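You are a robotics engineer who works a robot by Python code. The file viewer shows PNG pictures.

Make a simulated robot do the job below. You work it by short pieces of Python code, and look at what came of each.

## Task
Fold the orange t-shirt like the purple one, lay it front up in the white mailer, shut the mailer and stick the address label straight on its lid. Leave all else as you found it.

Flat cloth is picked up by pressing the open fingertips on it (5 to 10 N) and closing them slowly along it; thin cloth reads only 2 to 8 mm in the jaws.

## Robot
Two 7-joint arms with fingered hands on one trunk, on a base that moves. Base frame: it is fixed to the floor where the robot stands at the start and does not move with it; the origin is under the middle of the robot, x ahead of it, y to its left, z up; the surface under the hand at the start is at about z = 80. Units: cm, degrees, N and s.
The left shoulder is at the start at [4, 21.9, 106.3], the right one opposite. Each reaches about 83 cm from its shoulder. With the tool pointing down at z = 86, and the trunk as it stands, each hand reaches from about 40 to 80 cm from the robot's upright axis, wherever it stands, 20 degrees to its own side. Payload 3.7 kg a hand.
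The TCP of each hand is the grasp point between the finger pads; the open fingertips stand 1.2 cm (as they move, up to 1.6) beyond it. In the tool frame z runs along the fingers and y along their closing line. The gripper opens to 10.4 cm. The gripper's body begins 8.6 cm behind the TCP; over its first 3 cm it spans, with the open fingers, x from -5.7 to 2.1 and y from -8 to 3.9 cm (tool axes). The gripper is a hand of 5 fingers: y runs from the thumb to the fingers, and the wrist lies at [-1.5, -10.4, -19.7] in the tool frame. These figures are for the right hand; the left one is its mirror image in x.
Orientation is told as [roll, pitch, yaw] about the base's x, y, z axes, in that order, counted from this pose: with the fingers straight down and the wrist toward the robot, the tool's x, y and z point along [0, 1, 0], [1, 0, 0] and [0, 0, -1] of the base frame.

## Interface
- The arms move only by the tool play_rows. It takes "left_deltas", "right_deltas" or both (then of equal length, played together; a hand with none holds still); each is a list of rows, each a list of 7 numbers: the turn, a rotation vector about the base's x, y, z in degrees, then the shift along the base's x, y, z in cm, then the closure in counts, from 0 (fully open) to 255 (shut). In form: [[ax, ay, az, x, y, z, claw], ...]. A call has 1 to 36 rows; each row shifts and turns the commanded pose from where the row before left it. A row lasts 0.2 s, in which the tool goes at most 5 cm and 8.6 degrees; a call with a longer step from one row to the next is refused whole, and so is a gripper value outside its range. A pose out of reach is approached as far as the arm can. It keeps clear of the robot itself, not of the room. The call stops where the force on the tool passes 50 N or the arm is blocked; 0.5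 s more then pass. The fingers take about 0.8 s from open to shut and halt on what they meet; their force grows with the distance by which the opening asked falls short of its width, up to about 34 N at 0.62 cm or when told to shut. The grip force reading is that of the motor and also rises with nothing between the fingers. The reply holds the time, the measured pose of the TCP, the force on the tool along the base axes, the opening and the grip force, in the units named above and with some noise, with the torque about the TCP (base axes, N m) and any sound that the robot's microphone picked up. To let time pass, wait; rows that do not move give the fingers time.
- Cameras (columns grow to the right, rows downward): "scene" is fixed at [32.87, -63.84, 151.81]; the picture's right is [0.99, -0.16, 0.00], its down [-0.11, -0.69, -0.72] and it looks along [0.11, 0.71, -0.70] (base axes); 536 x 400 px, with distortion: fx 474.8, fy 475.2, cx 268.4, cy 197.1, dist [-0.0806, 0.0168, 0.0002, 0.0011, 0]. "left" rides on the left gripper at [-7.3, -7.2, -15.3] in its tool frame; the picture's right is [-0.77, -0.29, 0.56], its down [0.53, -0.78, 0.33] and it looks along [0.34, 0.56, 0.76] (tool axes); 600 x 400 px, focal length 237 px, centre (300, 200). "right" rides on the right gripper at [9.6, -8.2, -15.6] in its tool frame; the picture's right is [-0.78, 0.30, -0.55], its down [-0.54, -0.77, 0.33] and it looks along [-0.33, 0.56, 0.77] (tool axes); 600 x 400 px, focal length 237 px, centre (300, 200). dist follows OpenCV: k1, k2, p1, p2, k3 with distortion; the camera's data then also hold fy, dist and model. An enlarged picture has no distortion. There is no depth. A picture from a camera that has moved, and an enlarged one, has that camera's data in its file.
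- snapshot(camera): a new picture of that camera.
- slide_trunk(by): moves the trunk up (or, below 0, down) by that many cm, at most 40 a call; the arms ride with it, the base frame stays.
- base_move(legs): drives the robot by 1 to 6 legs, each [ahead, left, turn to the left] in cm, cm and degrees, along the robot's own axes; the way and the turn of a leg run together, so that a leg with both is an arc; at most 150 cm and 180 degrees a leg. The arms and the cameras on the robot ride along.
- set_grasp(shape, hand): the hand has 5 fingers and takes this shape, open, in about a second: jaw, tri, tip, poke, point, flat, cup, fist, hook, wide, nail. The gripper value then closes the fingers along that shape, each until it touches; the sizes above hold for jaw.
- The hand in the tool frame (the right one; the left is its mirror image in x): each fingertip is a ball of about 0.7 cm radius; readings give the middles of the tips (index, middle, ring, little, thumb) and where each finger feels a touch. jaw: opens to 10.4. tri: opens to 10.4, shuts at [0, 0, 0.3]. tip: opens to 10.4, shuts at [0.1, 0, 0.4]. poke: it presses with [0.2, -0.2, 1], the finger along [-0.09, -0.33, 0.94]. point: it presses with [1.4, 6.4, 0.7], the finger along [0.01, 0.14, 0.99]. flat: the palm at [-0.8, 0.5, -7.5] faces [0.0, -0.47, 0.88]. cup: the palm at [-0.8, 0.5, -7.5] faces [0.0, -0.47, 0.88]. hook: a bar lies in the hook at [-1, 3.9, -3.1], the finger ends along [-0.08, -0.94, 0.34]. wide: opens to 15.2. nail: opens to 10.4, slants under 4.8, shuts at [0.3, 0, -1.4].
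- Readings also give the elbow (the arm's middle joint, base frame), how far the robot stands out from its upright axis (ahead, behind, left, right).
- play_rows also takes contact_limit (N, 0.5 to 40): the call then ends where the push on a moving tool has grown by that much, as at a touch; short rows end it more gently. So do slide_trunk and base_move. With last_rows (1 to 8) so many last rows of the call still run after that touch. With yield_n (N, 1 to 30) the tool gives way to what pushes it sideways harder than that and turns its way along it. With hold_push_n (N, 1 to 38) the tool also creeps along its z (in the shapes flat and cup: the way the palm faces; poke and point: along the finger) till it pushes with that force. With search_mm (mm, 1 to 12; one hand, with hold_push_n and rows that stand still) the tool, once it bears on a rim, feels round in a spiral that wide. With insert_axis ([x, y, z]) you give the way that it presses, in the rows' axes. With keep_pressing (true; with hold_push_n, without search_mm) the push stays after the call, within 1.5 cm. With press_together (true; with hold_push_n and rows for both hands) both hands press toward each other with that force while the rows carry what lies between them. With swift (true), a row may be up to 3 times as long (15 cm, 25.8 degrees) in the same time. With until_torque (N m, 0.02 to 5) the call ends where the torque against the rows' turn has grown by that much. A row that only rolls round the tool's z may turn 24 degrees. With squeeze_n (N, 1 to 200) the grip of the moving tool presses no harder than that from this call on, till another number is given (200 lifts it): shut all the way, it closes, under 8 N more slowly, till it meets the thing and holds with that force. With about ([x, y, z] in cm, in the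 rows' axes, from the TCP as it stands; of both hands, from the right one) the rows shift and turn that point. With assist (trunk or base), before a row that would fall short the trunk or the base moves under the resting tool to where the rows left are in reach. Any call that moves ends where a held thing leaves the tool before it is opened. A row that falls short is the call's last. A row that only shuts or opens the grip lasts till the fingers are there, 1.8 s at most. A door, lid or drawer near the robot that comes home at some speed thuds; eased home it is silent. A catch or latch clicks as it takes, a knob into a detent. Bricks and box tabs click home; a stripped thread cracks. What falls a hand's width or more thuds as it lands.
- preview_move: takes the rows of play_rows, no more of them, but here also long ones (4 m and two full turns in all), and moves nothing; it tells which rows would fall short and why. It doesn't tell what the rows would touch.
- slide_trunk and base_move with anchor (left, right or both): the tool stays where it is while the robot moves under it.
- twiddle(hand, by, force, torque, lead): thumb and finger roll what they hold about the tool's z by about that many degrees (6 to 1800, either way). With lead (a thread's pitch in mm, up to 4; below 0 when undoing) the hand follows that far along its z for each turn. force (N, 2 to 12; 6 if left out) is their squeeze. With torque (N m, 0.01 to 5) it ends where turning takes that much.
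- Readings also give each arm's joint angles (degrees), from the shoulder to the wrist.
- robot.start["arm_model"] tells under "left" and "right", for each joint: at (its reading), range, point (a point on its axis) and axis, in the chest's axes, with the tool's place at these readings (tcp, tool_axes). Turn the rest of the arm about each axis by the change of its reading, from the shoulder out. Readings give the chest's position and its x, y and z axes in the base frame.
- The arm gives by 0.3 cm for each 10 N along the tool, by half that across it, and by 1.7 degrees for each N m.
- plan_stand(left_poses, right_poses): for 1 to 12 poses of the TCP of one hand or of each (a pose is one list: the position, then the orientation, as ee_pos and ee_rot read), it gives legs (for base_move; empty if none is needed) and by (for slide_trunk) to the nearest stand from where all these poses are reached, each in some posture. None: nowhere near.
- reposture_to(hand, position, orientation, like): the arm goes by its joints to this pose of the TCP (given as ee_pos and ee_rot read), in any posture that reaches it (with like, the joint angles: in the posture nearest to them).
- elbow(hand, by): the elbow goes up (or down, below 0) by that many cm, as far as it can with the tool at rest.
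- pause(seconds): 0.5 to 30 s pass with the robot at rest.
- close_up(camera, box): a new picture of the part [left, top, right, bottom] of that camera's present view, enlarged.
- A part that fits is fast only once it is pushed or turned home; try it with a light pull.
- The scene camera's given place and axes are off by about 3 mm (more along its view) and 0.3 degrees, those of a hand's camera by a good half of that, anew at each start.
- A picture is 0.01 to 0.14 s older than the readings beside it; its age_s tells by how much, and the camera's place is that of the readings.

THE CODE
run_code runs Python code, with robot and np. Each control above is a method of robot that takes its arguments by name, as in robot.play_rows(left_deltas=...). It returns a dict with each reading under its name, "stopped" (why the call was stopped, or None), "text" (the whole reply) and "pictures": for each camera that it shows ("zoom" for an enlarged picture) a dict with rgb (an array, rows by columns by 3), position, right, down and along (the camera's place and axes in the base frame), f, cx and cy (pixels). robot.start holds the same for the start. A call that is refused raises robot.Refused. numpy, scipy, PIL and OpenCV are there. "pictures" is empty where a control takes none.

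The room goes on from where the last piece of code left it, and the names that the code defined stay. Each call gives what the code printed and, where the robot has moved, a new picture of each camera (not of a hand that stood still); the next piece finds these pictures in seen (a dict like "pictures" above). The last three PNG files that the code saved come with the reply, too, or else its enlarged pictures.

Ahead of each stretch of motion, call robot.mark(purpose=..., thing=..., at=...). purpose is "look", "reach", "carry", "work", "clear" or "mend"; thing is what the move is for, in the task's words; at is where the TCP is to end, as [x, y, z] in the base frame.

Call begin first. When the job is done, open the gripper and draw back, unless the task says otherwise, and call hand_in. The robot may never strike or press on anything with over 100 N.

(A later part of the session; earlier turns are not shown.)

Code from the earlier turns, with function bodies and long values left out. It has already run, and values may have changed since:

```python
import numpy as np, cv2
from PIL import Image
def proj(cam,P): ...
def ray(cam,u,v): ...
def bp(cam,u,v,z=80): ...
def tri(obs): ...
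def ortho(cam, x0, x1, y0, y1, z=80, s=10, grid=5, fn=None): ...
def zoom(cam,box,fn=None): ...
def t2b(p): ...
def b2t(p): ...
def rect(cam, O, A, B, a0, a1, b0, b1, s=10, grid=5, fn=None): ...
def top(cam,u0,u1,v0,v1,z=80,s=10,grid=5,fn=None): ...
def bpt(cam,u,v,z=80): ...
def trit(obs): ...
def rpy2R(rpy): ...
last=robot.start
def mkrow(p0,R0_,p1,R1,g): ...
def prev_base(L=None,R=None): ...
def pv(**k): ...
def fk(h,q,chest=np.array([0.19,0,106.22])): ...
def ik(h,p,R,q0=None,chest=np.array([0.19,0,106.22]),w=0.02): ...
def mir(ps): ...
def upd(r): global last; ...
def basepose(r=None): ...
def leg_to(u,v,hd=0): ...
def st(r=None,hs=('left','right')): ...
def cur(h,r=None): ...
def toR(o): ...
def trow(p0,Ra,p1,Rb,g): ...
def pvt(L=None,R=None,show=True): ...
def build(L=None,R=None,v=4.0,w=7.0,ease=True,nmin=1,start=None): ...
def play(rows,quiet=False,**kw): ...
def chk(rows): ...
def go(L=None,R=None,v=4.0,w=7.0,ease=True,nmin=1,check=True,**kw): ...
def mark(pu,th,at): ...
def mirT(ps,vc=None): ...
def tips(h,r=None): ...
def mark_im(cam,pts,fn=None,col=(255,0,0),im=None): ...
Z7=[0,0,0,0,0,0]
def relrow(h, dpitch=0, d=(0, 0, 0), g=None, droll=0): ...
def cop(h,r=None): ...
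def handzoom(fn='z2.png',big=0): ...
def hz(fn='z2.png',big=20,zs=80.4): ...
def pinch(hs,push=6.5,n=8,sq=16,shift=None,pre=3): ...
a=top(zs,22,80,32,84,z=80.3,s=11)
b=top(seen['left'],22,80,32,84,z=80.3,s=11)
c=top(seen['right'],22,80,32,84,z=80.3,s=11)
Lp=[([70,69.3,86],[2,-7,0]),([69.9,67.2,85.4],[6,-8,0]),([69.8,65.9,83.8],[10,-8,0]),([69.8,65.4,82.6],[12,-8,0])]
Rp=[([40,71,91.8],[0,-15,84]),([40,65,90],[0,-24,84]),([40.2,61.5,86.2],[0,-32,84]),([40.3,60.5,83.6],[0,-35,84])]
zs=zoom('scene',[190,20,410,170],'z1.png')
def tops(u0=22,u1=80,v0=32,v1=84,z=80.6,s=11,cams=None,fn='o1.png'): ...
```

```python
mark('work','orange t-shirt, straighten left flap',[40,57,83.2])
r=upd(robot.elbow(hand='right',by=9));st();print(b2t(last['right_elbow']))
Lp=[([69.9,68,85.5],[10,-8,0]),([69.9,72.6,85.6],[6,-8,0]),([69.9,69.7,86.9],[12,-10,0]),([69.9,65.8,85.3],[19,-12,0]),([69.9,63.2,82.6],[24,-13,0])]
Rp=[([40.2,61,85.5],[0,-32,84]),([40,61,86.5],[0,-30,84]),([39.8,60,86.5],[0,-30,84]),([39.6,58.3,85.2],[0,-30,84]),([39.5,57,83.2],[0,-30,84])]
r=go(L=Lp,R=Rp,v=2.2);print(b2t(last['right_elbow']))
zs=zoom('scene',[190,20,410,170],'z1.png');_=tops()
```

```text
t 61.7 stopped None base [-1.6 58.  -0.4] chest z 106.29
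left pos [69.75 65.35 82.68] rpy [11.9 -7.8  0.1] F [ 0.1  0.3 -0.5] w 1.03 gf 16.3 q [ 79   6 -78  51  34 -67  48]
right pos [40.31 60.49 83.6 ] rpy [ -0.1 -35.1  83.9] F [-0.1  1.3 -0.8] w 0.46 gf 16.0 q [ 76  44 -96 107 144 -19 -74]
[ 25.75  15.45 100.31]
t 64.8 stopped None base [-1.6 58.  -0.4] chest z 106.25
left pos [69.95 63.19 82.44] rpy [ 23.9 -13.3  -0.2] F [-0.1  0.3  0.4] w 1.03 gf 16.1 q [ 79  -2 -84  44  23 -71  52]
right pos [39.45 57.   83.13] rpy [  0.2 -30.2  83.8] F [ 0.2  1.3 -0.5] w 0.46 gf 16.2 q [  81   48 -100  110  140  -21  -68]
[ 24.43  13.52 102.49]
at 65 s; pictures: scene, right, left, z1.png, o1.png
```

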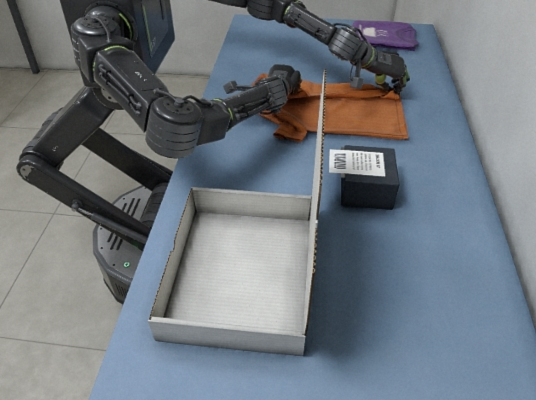

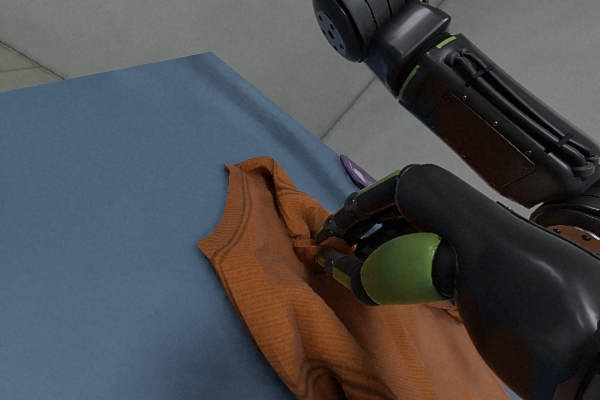

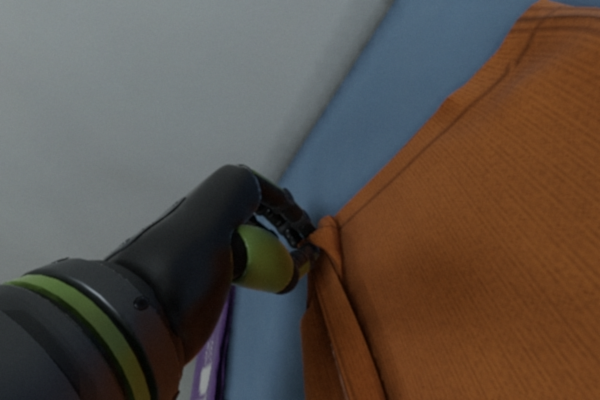

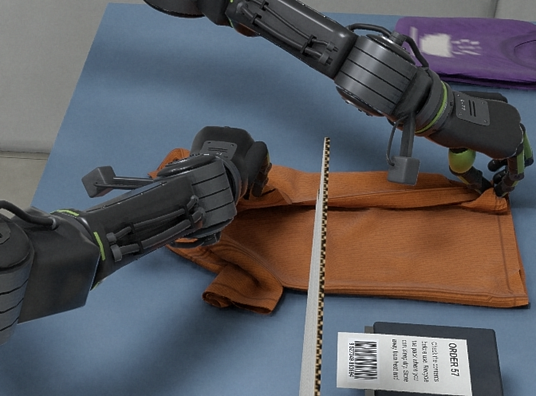

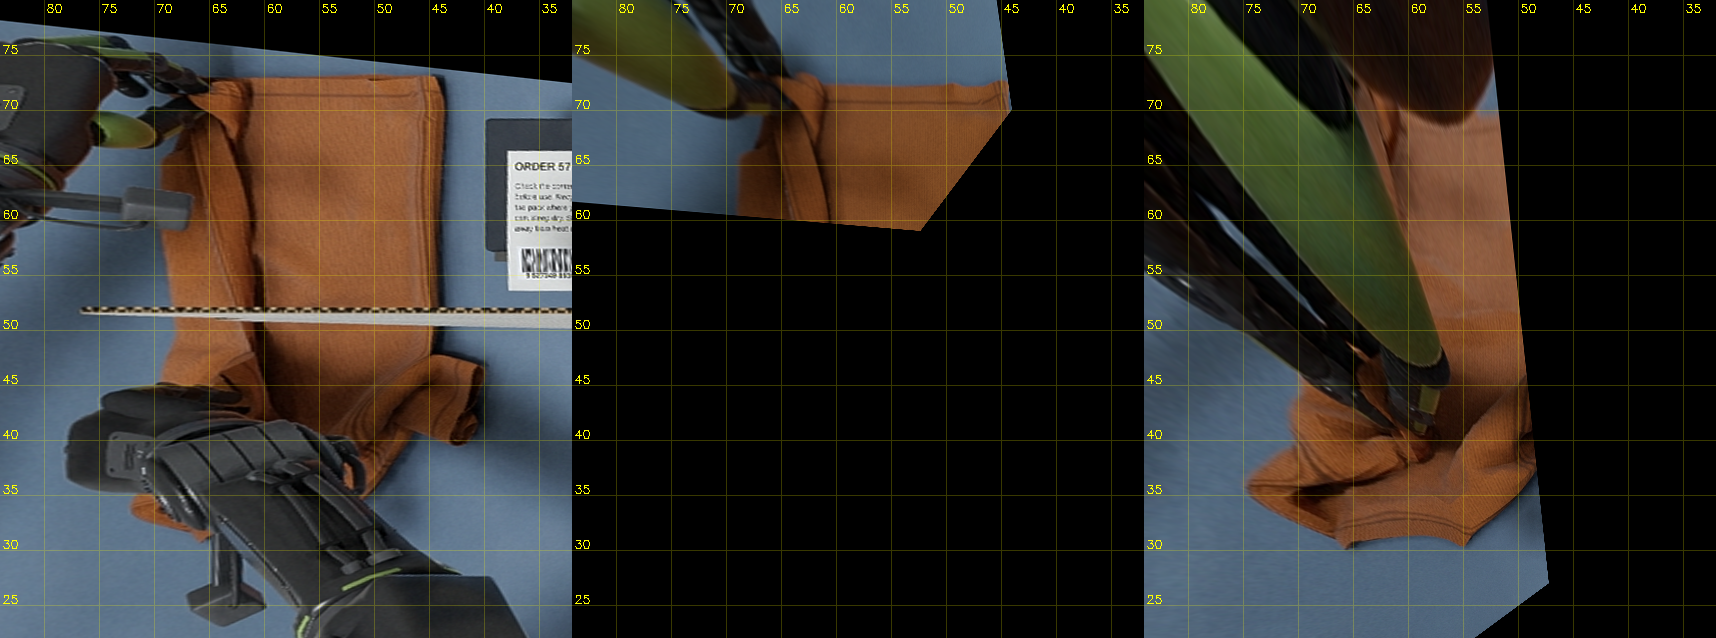

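```python
mark('clear','orange t-shirt',[45,50,92])
r=go(L=[([69.9,62.6,82.2],[24,-12,0],215),([70,62,82.6],[22,-10,0],160)],R=[([39.5,56.4,83],[0,-30,84],215),([39.5,55.2,83.6],[0,-27,84],150)],v=0.6,nmin=4,ease=False)
r=go(L=[([69.5,61.5,87],[15,-8,0],160),([63,64,94],[5,-5,-15],160)],R=[([40,54,88],[0,-20,78],150),([46,47,96],[0,-5,45],160)])
zs=zoom('scene',[190,20,410,170],'z1.png');cams=tops()
```

```text
t 66.2 stopped None base [-1.6 58.  -0.4] chest z 106.25
left pos [69.96 61.97 82.65] rpy [ 22.3 -10.    0.2] F [ 0.3  0.5 -0.5] w 3.76 gf 0.1 q [ 80  -6 -81  37  27 -70  48]
right pos [39.49 55.2  83.6 ] rpy [  0.  -27.   83.9] F [-0.3  1.  -0.6] w 4.14 gf 0.0 q [  86   50 -103  111  138  -23  -64]
t 68.5 stopped None base [-1.6 58.  -0.4] chest z 106.31
left pos [63.   64.06 94.  ] rpy [  5.   -4.8 -14.9] F [ 0.1  0.4 -0.3] w 3.76 gf 0.1 q [ 87  20 -72  76  53 -75  38]
right pos [46.09 46.99 96.05] rpy [-0.1 -5.  45.4] F [ 0.1 -1.   1.1] w 3.93 gf 0.1 q [ 140   39 -138  113  112  -27   12]
at 68 s; pictures: scene, right, left, z1.png, o1.png
```

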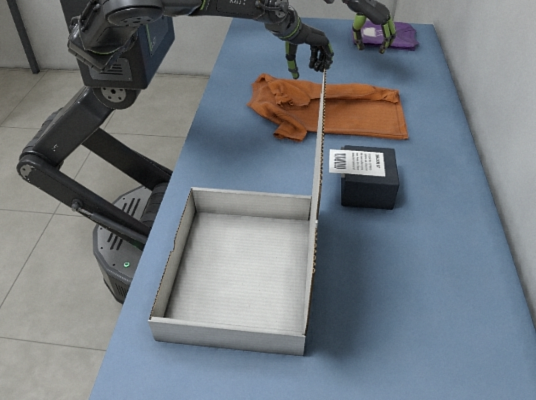

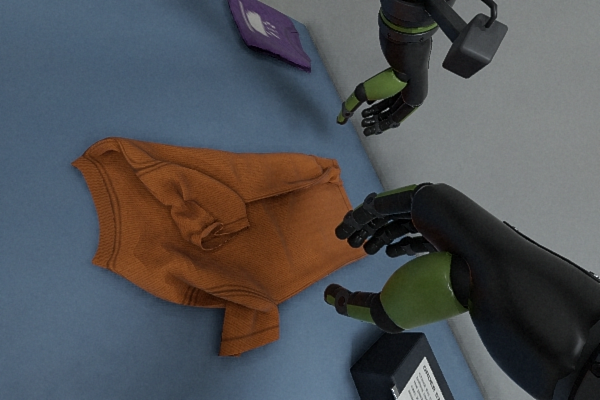

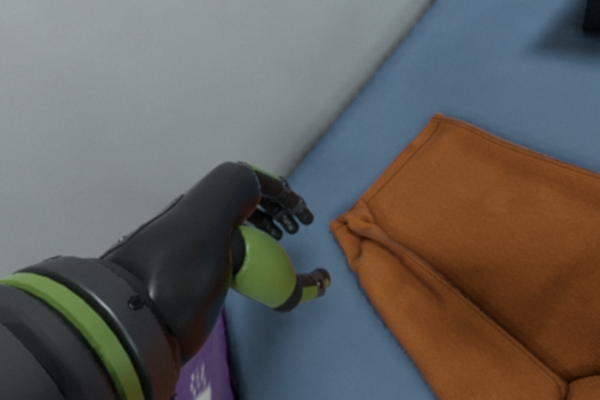

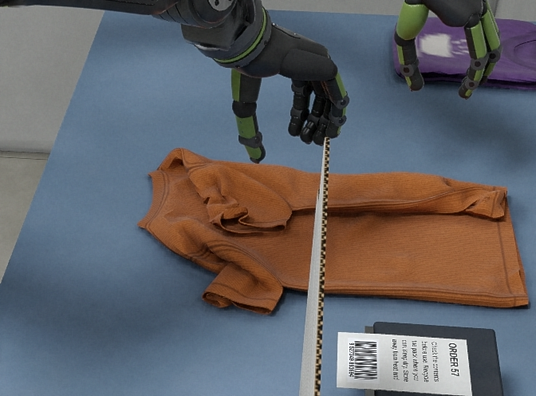

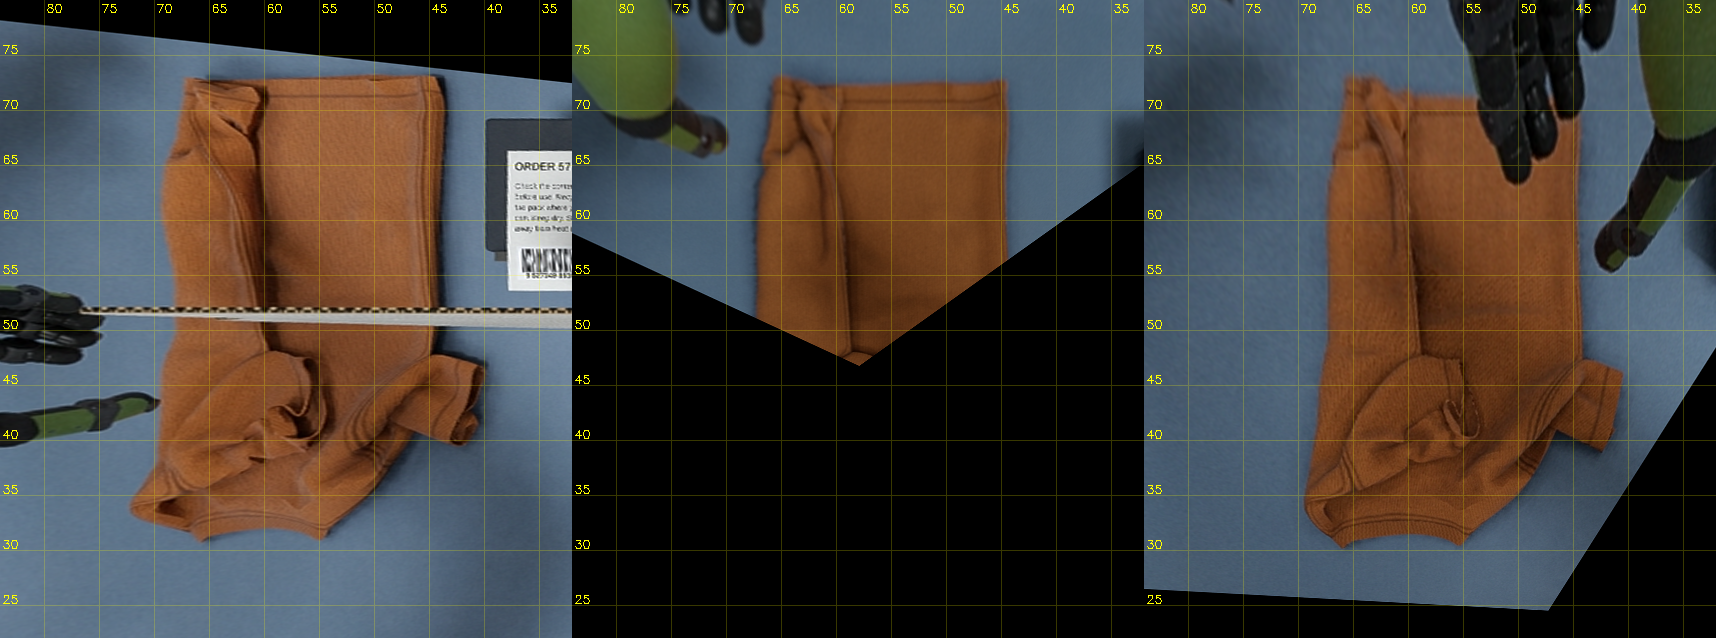

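```python
mark('work','orange t-shirt, widen left fold',[58.3,62.8,81])
Lp=[([60,62.5,89],[2,-1,-55],125),([58.6,60.8,83],[0,1.5,-80],112)]
Rp=[([57,44,93],[0,-2,58],170),([65,43,88],[0,0,62],185)]
r=go(L=Lp,R=Rp);print(b2t(last['right_elbow']),b2t(last['left_elbow']))
_=hz(big=40)
```

```text
t 71.1 stopped None base [-1.6 58.  -0.4] chest z 106.27
left pos [58.64 60.83 83.04] rpy [  0.    1.1 -80.2] F [ 1.  -0.3 -0.2] w 5.66 gf 0.1 q [ 76  14 -63  53  91 -74 -48]
right pos [65.01 43.06 87.87] rpy [ 0.1  0.2 62. ] F [ 0.  -0.5  0.7] w 2.75 gf 0.0 q [  97   20 -106   38  134  -62  -54]
[ 32.53  26.81 109.31] [32.92 85.74 99.41]
at 71 s; pictures: scene, right, left, z2.png
```

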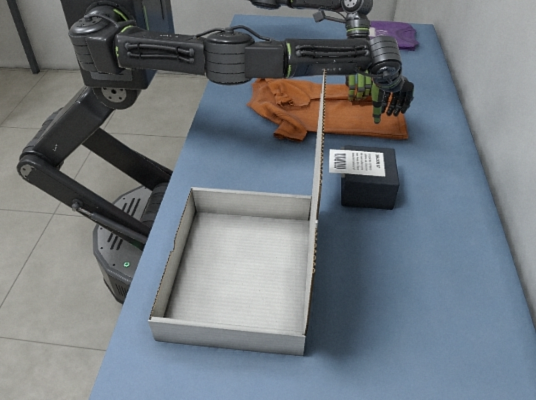

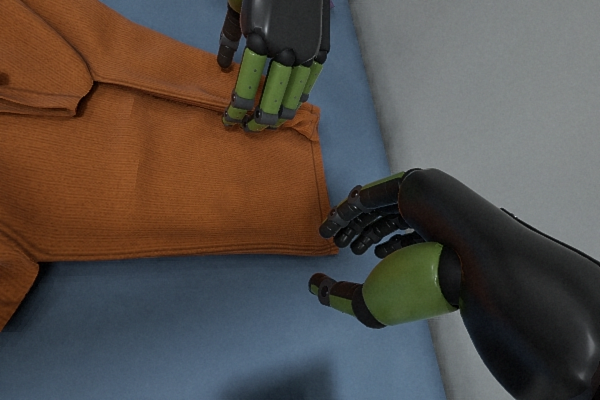

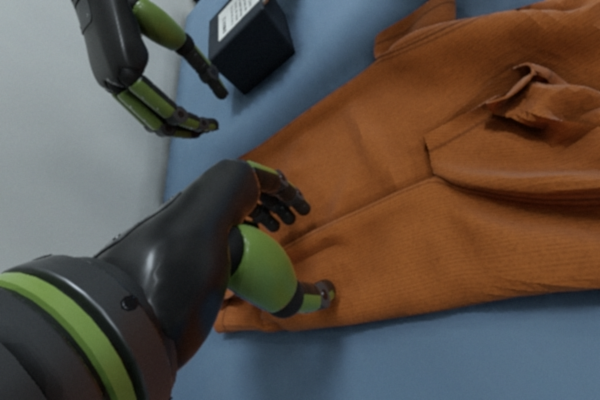

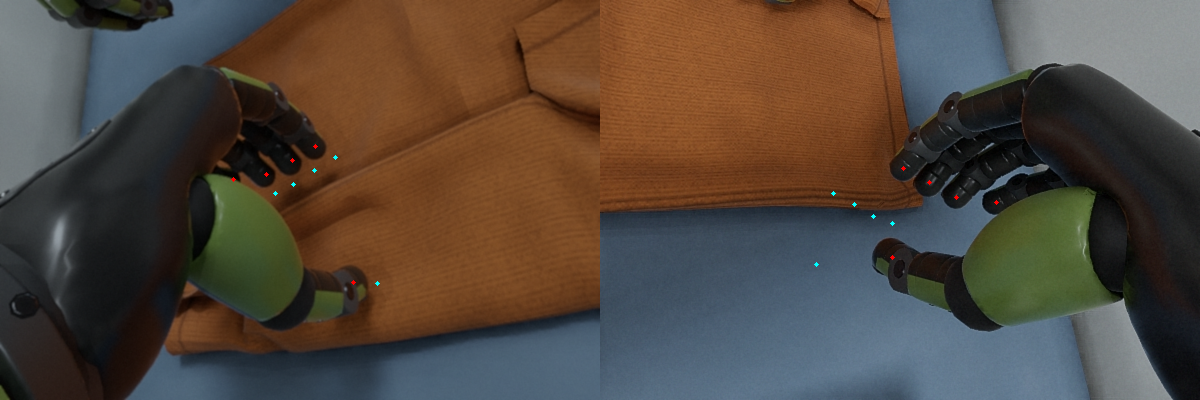

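```python
r=go(L=[([58.6,60.6,81.1],[0,2.3,-80],112)],v=1.0,contact_limit=3)
r=play({'left_deltas':[Z7+[112]]*3},hold_push_n=4.5);print(cop('left'))
n=7;gs=np.linspace(112,5,n+1)[1:].round()
r=play({'left_deltas':[relrow('left',-0.6/n,(-0.37/n,2.15/n,0),g) for g in gs]},hold_push_n=4.5);print(cop('left'))
zs=zoom('scene',[190,20,410,170]);cams=tops()
```

```text
t 72.2 stopped None base [-1.6 58.  -0.4] chest z 106.27
left pos [58.62 60.63 81.12] rpy [ -0.1   2.2 -80.1] F [-0.3  0.2  1.1] w 5.66 gf 0.0 q [ 74  13 -64  52  90 -73 -49]
t 73.3 stopped None base [-1.6 58.  -0.4] chest z 106.27
left pos [58.62 60.61 81.03] rpy [  0.    2.  -80.1] F [-0.3  0.6  3.2] w 5.74 gf 0.1 q [ 74  13 -64  52  90 -73 -49]
(array([0.18, 4.7 ]), array([-0.2, -0.8, -3.2]), array([-14. ,   0.4,   3. ]))
t 75.2 stopped None base [-1.6 58.  -0.4] chest z 106.27
left pos [58.23 62.69 80.91] rpy [ -0.4   1.3 -80. ] F [-0.2 -0.8  3.1] w 9.6 gf 0.0 q [ 73  17 -63  55  90 -74 -49]
(array([4.31, 7.46]), array([-0.4,  0.7, -3.1]), array([-24. ,  13. ,  -6.1]))
at 76 s; pictures: scene, left, o1.png
```

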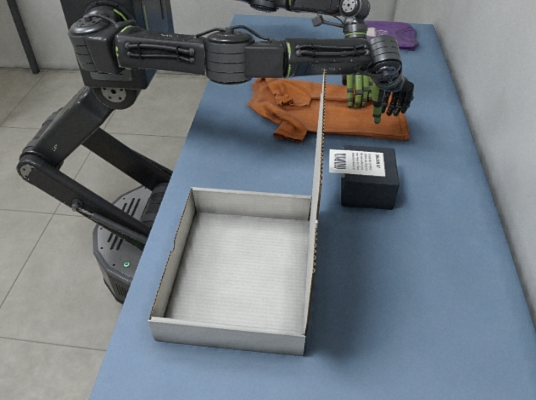

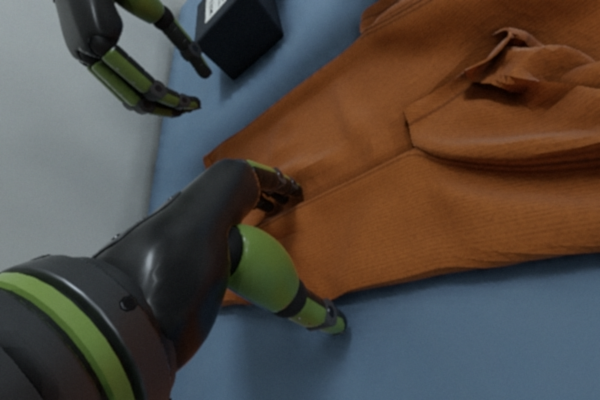

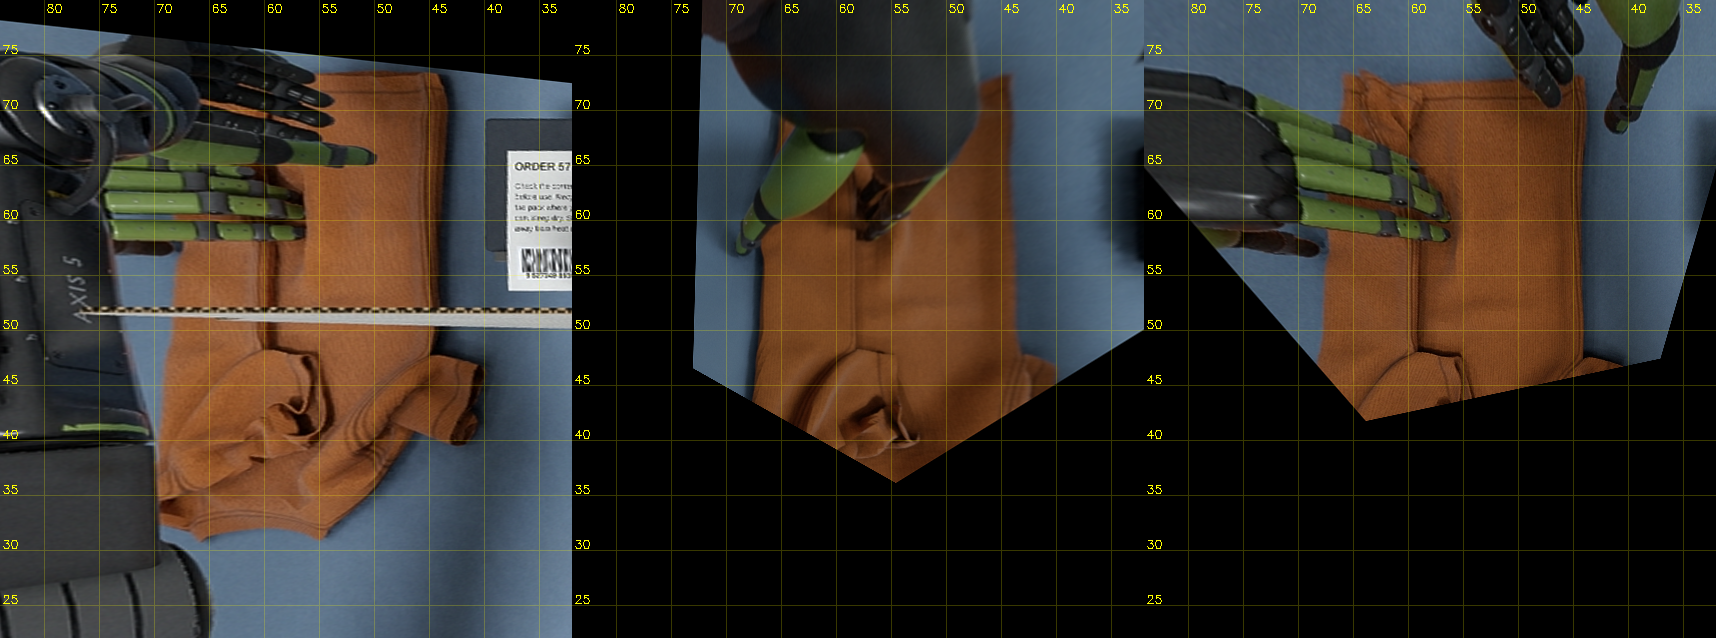

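```python
mark('mend','orange t-shirt, widen left fold',[58.3,62.4,81])
r=go(L=[([58.2,62.6,82.4],[0,1,-80],5),([58.6,60.3,82.4],[0,0,-80],118),([58.6,60.2,81.0],[0,-0.3,-80],118)],v=1.2,nmin=7)
r=play({'left_deltas':[Z7+[118]]*3},hold_push_n=7);print(cop('left'));print(tips('left'))
```

```text
t 78.1 stopped None base [-1.6 58.  -0.4] chest z 106.28
left pos [58.59 60.23 81.  ] rpy [  0.    0.3 -80. ] F [-0.3  1.1  3.5] w 4.81 gf 6.3 q [ 73  13 -62  52  89 -72 -49]
t 79.3 stopped None base [-1.6 58.  -0.4] chest z 106.28
left pos [58.61 60.17 81.  ] rpy [  0.    0.3 -80. ] F [-1.  -0.5  6.4] w 3.63 gf 1.3 q [ 73  13 -62  52  89 -72 -49]
(array([ 1.2 , -0.92]), array([-1.1,  0.3, -6.4]), array([ 5.6,  6.5, -4. ]))
[[58.46 57.57 80.55]
 [60.12 57.87 80.58]
 [61.73 58.78 80.87]
 [63.2  58.79 82.2 ]
 [58.15 62.43 80.79]]
at 79 s; pictures: scene, left
```

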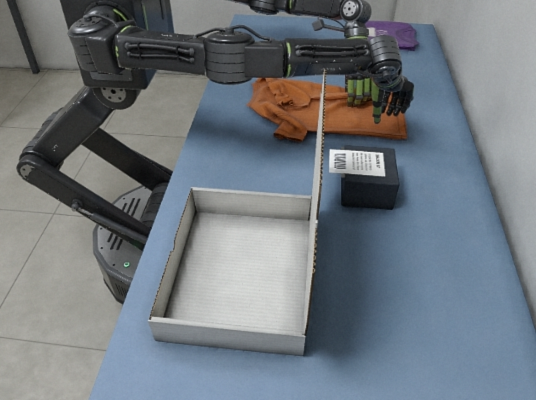

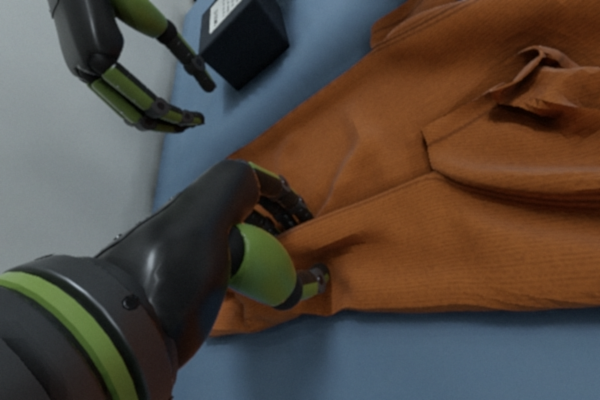

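```python
mark('work','orange t-shirt, widen left fold',[58.2,63,81])
n=9;gs=np.linspace(160,15,n+1)[1:].round()
gs=np.minimum(gs,117)
gs=np.linspace(118,15,n+1)[1:].round()
r=play({'left_deltas':[relrow('left',-0.3/n,(-0.5/n,2.8/n,0),g) for g in gs]},hold_push_n=6);print(cop('left'));print(tips('left'))
zs=zoom('scene',[190,20,410,170]);cams=tops()
```

```text
t 81.6 stopped None base [-1.6 58.  -0.4] chest z 106.28
left pos [58.22 62.92 80.88] rpy [  0.1  -0.3 -79.9] F [-0.5 -0.2  8.4] w 9.42 gf 3.1 q [ 71  18 -61  56  90 -73 -50]
(array([ 0.69, -1.04]), array([-0.5,  0.2, -8.4]), array([ 8.5,  5.3, -3. ]))
[[58.52 58.16 80.32]
 [60.27 57.8  80.5 ]
 [61.84 58.6  80.9 ]
 [63.31 58.74 82.53]
 [57.33 67.93 80.37]]
at 82 s; pictures: scene, left, o1.png
```

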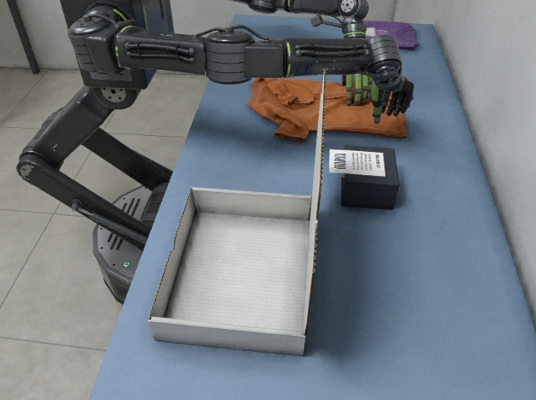

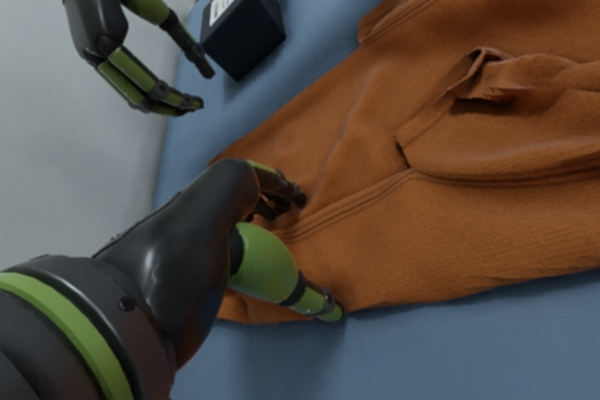

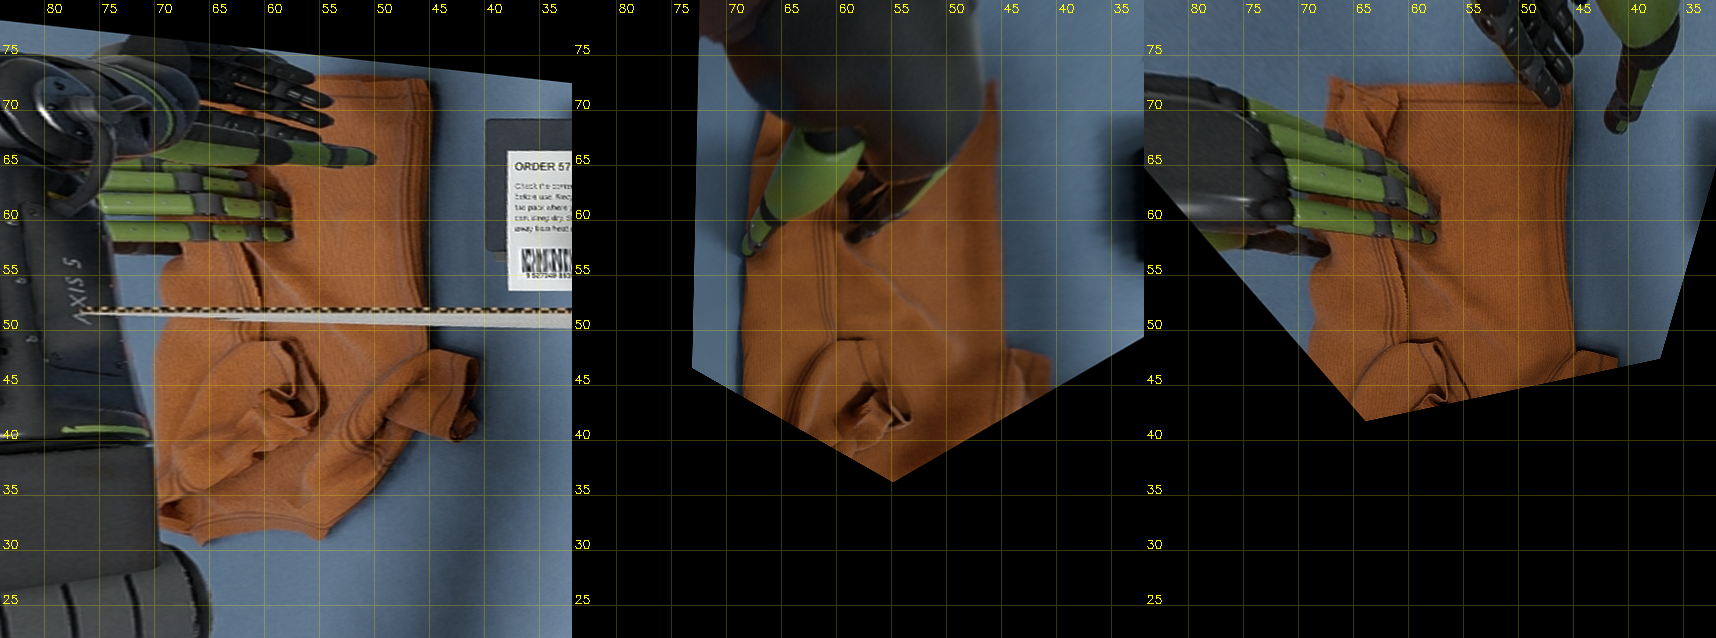

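```python
mark('reach','orange t-shirt right sleeve and hem corner',[42,42.6,81])
Lp=[([58,63,84.5],[0,0,-80],15),([50,57,89],[0,0,-83],100),([43,46,88],[0,0,-85],160),([42,42.7,84.5],[0,0,-85],165)]
Rp=[([65.3,43.3,87.5],[0,0,62],185),([66,44,86.5],[0,0,62],185),([67,45.3,85],[0,0,62],185),([67.4,46,83.3],[0,0,62],185)]
r=go(L=Lp,R=Rp);print(b2t(last['right_elbow']),b2t(last['left_elbow']))
_=hz(big=40)
```

```text
NOT MOVED: right hand would fall short: row 9 (row 9: the arm is stretched; short by 0.3 cm and 0.0 degrees; no clear posture reaches the last pose from here; it does with the base 10.0 cm ahead and 0.0 to the left; it does with the tool turned by [1.0, -30.0, 0.0] degrees about the base axes; with assist the robot looks for a place from which the rows are in reach)
Traceback (most recent call last):
  File "code45", line 5, in <module>
    r=go(L=Lp,R=Rp);print(b2t(last['right_elbow']),b2t(last['left_elbow']))
  File "code14", line 64, in go
    if not ok: print('NOT MOVED:',t);raise RuntimeError('preview')
                                     ^^^^^^^^^^^^^^^^^^^^^^^^^^^^^
RuntimeError: preview
at 82 s; pictures: scene
```

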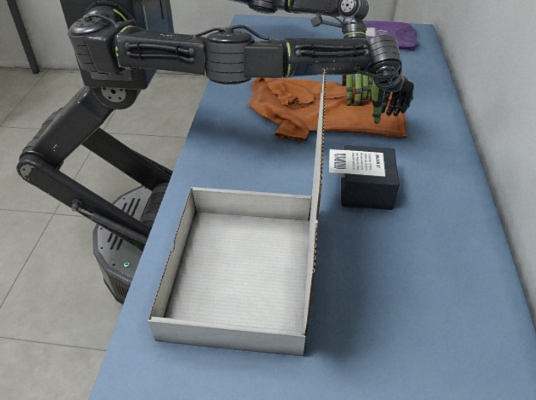

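```python
for uu,yy in ((66.5,55),(66,55),(66.5,50),(65.5,60)):
    Lp=[([58,63,84.5],[0,0,-80]),([43,46,88],[0,0,-85]),([42,42.7,81],[0,0,-85]),([41,40,86],[0,0,-85]),([41,50,91],[0,-15,-85]),([41,59.8,83],[0,-30,-85])]
    Rp=[([65.3,43.3,87.5],[0,0,60]),([uu,45.3,85],[0,0,yy]),([uu,46,81],[0,0,yy]),([uu,45.8,83],[0,0,yy]),([uu,50,85.5],[0,0,yy]),([uu,54,82],[0,0,yy])]
    print(uu,yy);pvt(L=Lp,R=Rp)
```

```text
66.5 55
every row is in reach
--
66 55
every row is in reach
--
66.5 50
every row is in reach
--
65.5 60
every row is in reach
--
at 82 s; pictures: scene
```

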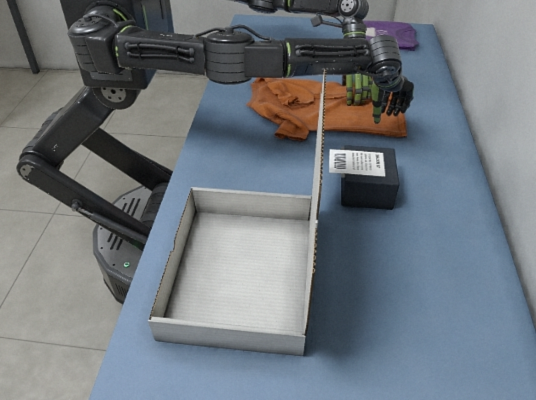

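```python
Lp=[([58,63,84.5],[0,0,-80],15),([50,57,89],[0,0,-83],100),([43,46,88],[0,0,-85],160),([42,42.7,84.5],[0,0,-85],165)]
Rp=[([65.2,43.3,87.5],[0,0,61],185),([65.6,44,86.5],[0,0,59],185),([66.2,45.3,85],[0,0,57],182),([66.5,46,83.3],[0,0,55],180)]
r=go(L=Lp,R=Rp);print(b2t(last['right_elbow']),b2t(last['left_elbow']))
_=hz(big=40);print(tips('left'),tips('right'))
```

```text
t 84.3 stopped None base [-1.6 58.  -0.4] chest z 106.26
left pos [41.88 42.77 83.98] rpy [  0.    0.6 -85.1] F [-0.6 -0.2  0.1] w 3.74 gf 0.1 q [ 71   4 -70  85  75 -70 -11]
right pos [66.53 45.98 83.31] rpy [ 0.2 -0.2 55.1] F [ 0.2 -0.9  0.9] w 2.89 gf 0.0 q [  92   15 -107   35  131  -54  -47]
[ 33.36  29.2  106.79] [32.78 79.98 96.7 ]
[[41.53 40.22 83.57]
 [43.14 40.32 83.54]
 [44.83 40.32 83.86]
 [46.3  40.25 85.15]
 [41.66 45.34 83.65]] [[67.26 48.14 82.94]
 [68.84 47.28 82.91]
 [70.04 46.29 83.22]
 [71.46 45.59 84.54]
 [65.21 44.11 83.  ]]
at 84 s; pictures: scene, right, left, z2.png
```

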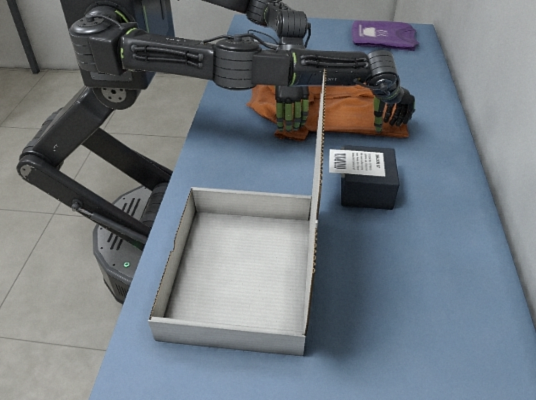

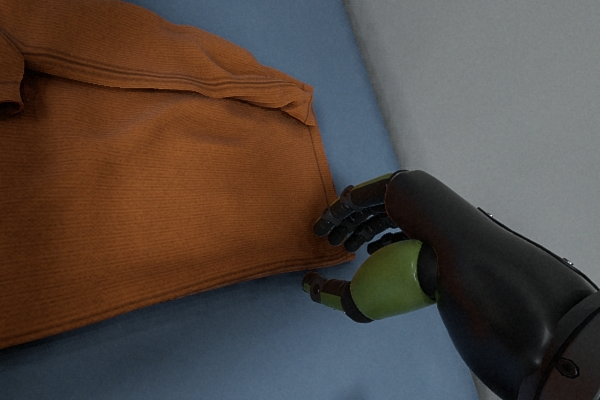

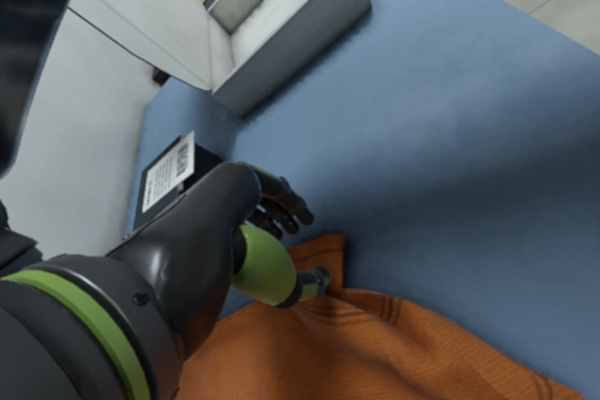

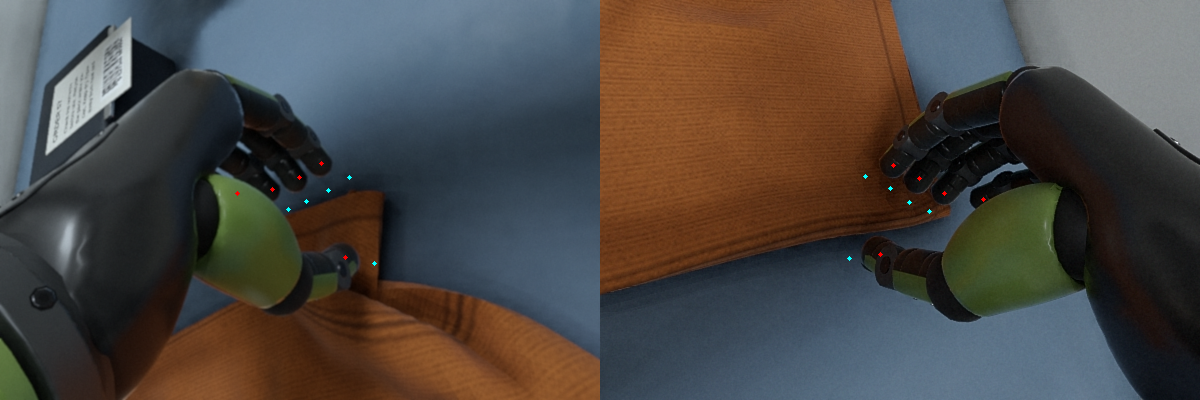

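```python
r=go(L=[([42.5,42.9,81.1],[0,0,-85],165)],R=[([66.5,46.5,81.2],[0,-0.5,55],180)],v=1.2,contact_limit=4)
r=pinch(['left','right'])
_=hz(big=10)
```

```text
t 85.9 stopped None base [-1.6 58.  -0.4] chest z 106.36
left pos [42.45 42.93 81.23] rpy [ -0.1  -0.3 -85. ] F [-0.4 -0.3  1.6] w 3.76 gf 0.1 q [ 69   5 -72  83  75 -66 -14]
right pos [66.56 46.53 81.25] rpy [-0.1 -0.5 55.1] F [-0.2 -0.1  0.9] w 2.91 gf 0.1 q [  89   15 -106   35  130  -52  -48]
t 86.7 stopped None base [-1.6 58.  -0.4] chest z 106.35
left pos [42.46 42.89 81.15] rpy [  0.   -0.2 -85.1] F [-0.3 -0.5  5.3] w 3.88 gf 0.1 q [ 69   5 -72  83  75 -66 -14]
right pos [66.56 46.6  81.14] rpy [-0.2 -0.8 55.1] F [-0.4 -0.6  6.5] w 2.94 gf 0.0 q [  89   14 -106   34  130  -52  -48]
  > right_touch: [-, -, -, -, [0.39, -2.72, 1.1]]
left (array([-1.29, -4.46]), array([-0.3,  0.5, -5.3]), array([23.1, -7.2,  2. ]))
right (array([0.15, 0.42]), array([-0.1, -0.6, -6.5]), array([-2.1,  0.9,  0. ]))
t 90.6 stopped None base [-1.6 58.  -0.4] chest z 106.34
left pos [42.51 42.94 80.85] rpy [  0.   -0.5 -85.1] F [ 0.  -0.1  6. ] w 1.01 gf 15.7 q [ 68   5 -72  83  75 -66 -14]
right pos [66.54 46.62 81.09] rpy [-0.3 -0.9 54.6] F [-0.2 -0.1  7.3] w 0.93 gf 16.3 q [  89   15 -106   36  130  -51  -47]
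left [[-0.5, 1.14, 0.27], [1.12, 1.13, 0.3], [2.79, 0.69, 0.12], [4.29, 0.89, -1.18], [0.03, -0.49, 0.11]]
right [[0.57, 1.09, 0.32], [-1.07, 0.98, 0.23], [-2.63, 0.8, 0.06], [-4.31, 1.01, -1.17], [0.12, -0.31, -0.06]]
at 91 s; pictures: scene, right, left, z2.png
```

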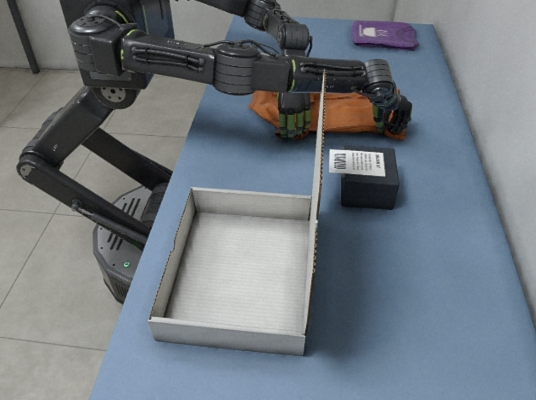

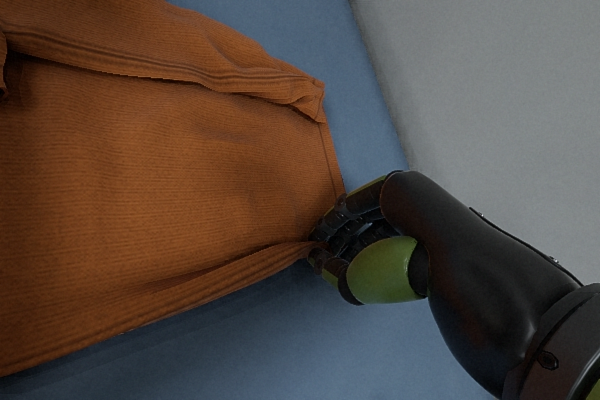

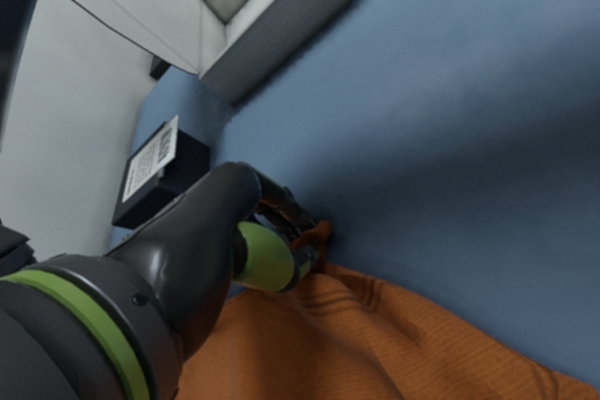

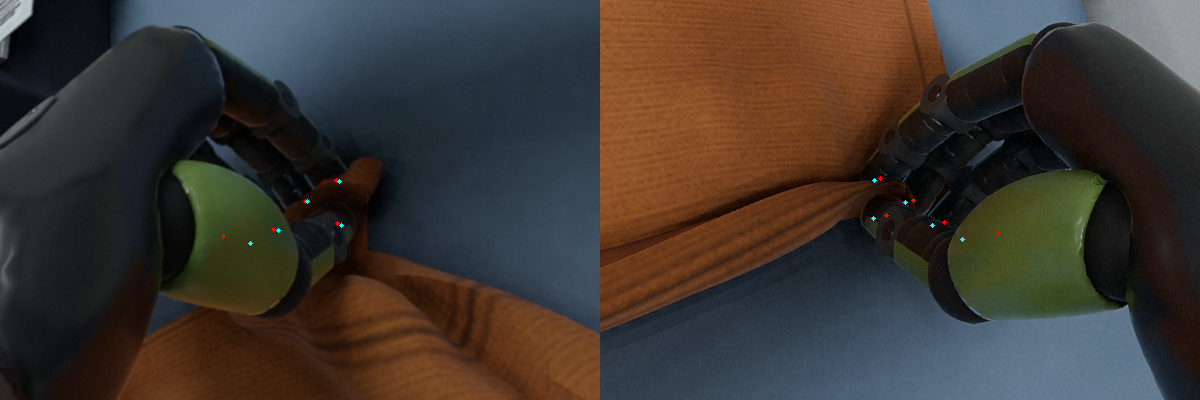

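```python
mark('work','orange t-shirt, fold right side',[41,59.5,83])
Lp=[([41.8,41.3,83],[0,0,-85]),([41,39.8,85.5],[0,-2,-85]),([41,43,90],[0,-8,-85])]
Rp=[([66.5,46.2,82],[0,-1,55]),([66.5,45.9,83],[0,-1,55]),([66.5,47,84.5],[0,-1,55])]
r=go(L=Lp,R=Rp,v=2.2);print(b2t(last['right_elbow']),b2t(last['left_elbow']))
zs=zoom('scene',[190,20,410,170],'z1.png');cams=tops(z=80.3)
```

```text
t 92.5 stopped None base [-1.6 58.  -0.4] chest z 106.33
left pos [41.03 43.01 89.64] rpy [  0.2  -7.6 -84.8] F [ 0.6  0.3 -0.4] w 0.8 gf 15.8 q [ 72   8 -64  92  77 -68  -8]
right pos [66.48 46.94 84.05] rpy [ 0.1 -0.6 55.2] F [-0.4 -0.4  0.3] w 0.86 gf 15.4 q [  92   15 -105   37  129  -54  -45]
[ 33.32  29.29 107.  ] [32.89 82.31 97.4 ]
at 93 s; pictures: scene, right, left, z1.png, o1.png
```

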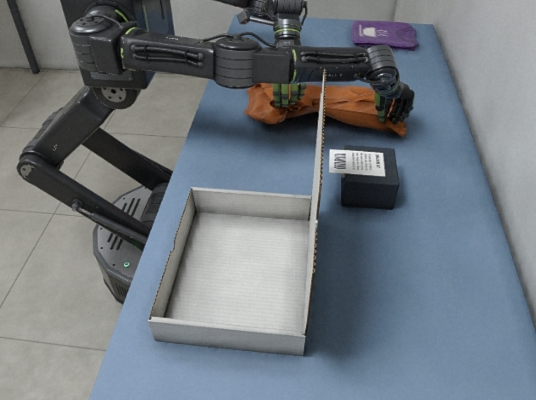

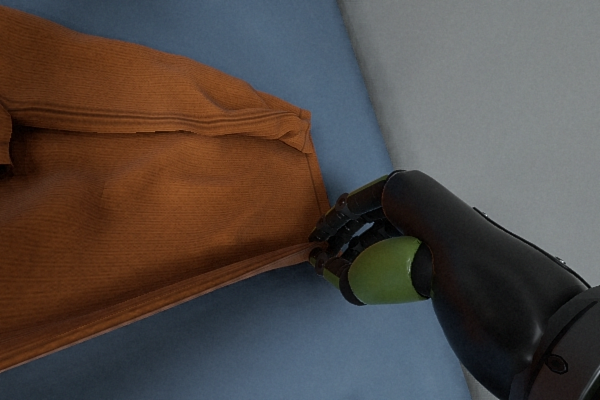

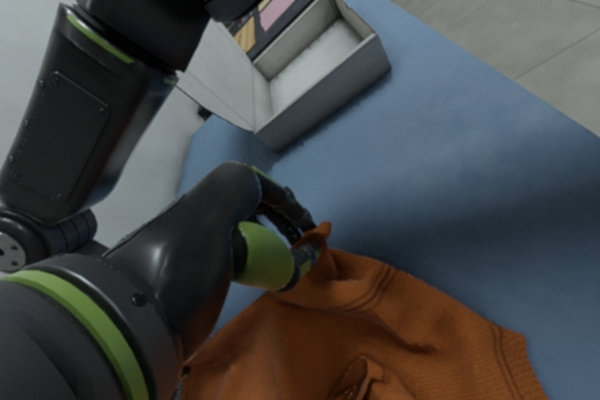

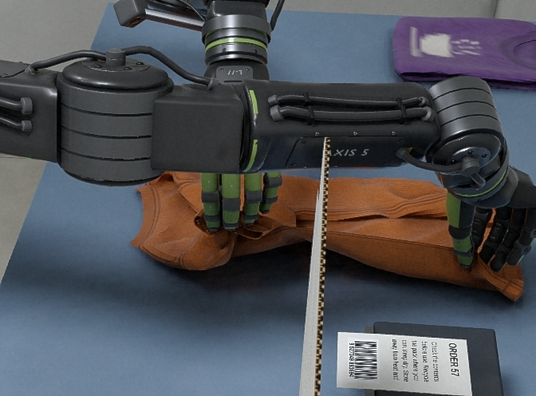

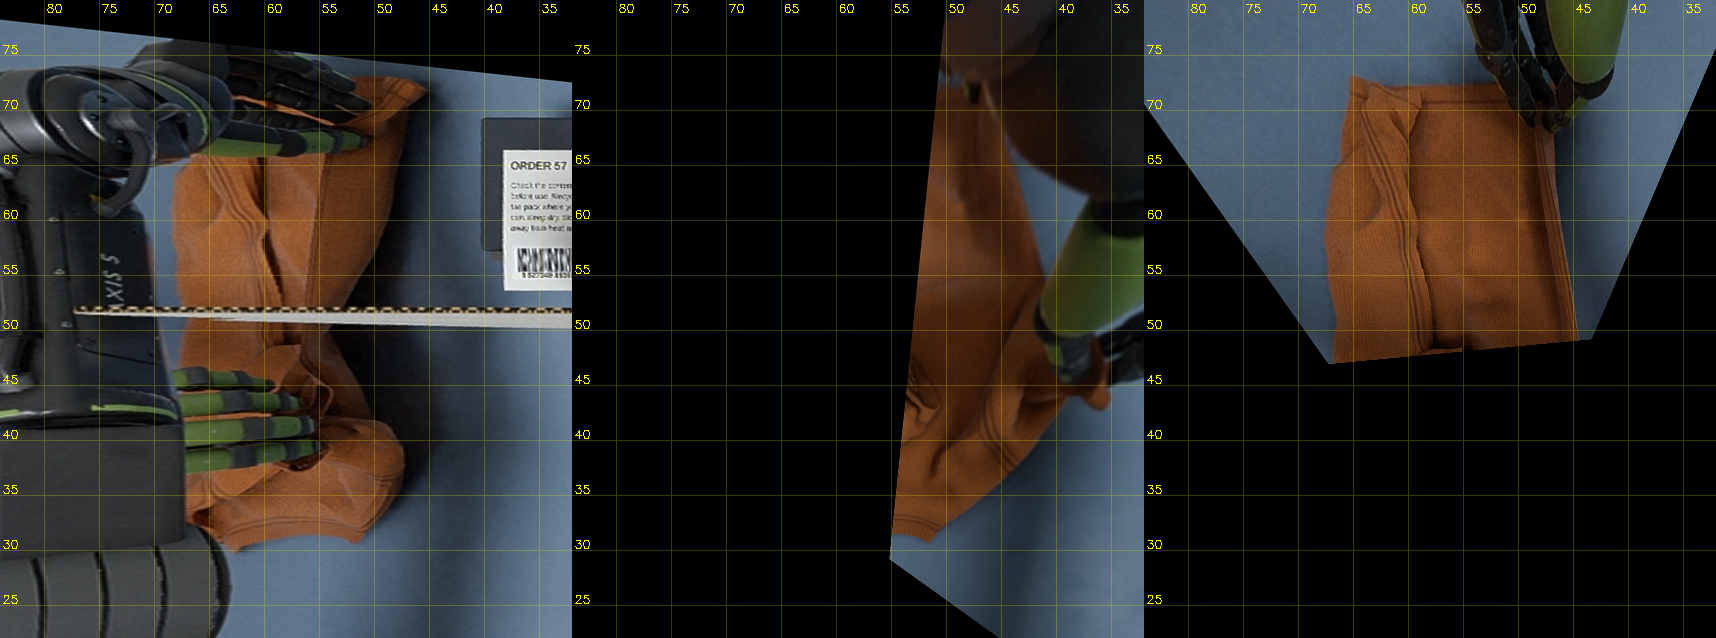

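```python
Lp=[([41,48,90.3],[0,-15,-85]),([41,53,88],[0,-23,-85]),([41,56,85],[0,-29,-85]),([41,56.6,83.4],[0,-30,-85])]
Rp=[([66.5,49,84.8],[0,0,55]),([66.5,51.2,84],[0,1,55]),([66.5,52.2,82.8],[0,2,55]),([66.4,52.5,82.2],[0,2,55])]
r=go(L=Lp,R=Rp,v=2.2);print(b2t(last['right_elbow']),b2t(last['left_elbow']))
zs=zoom('scene',[190,20,410,170],'z1.png');cams=tops(z=80.6)
```

```text
t 95.4 stopped None base [-1.6 58.  -0.4] chest z 106.24
left pos [41.02 56.51 83.42] rpy [ -0.3 -30.  -85. ] F [ 0.4  0.1 -0.2] w 0.67 gf 15.8 q [ 44  35 -49 106  96 -51 -42]
right pos [66.3  52.48 82.26] rpy [ 0.1  1.8 55.2] F [-0.2  0.   0. ] w 0.84 gf 15.8 q [  90    6 -105   29  126  -54  -42]
[ 33.98  34.42 105.7 ] [22.02 96.88 88.  ]
at 96 s; pictures: scene, right, left, z1.png, o1.png
```

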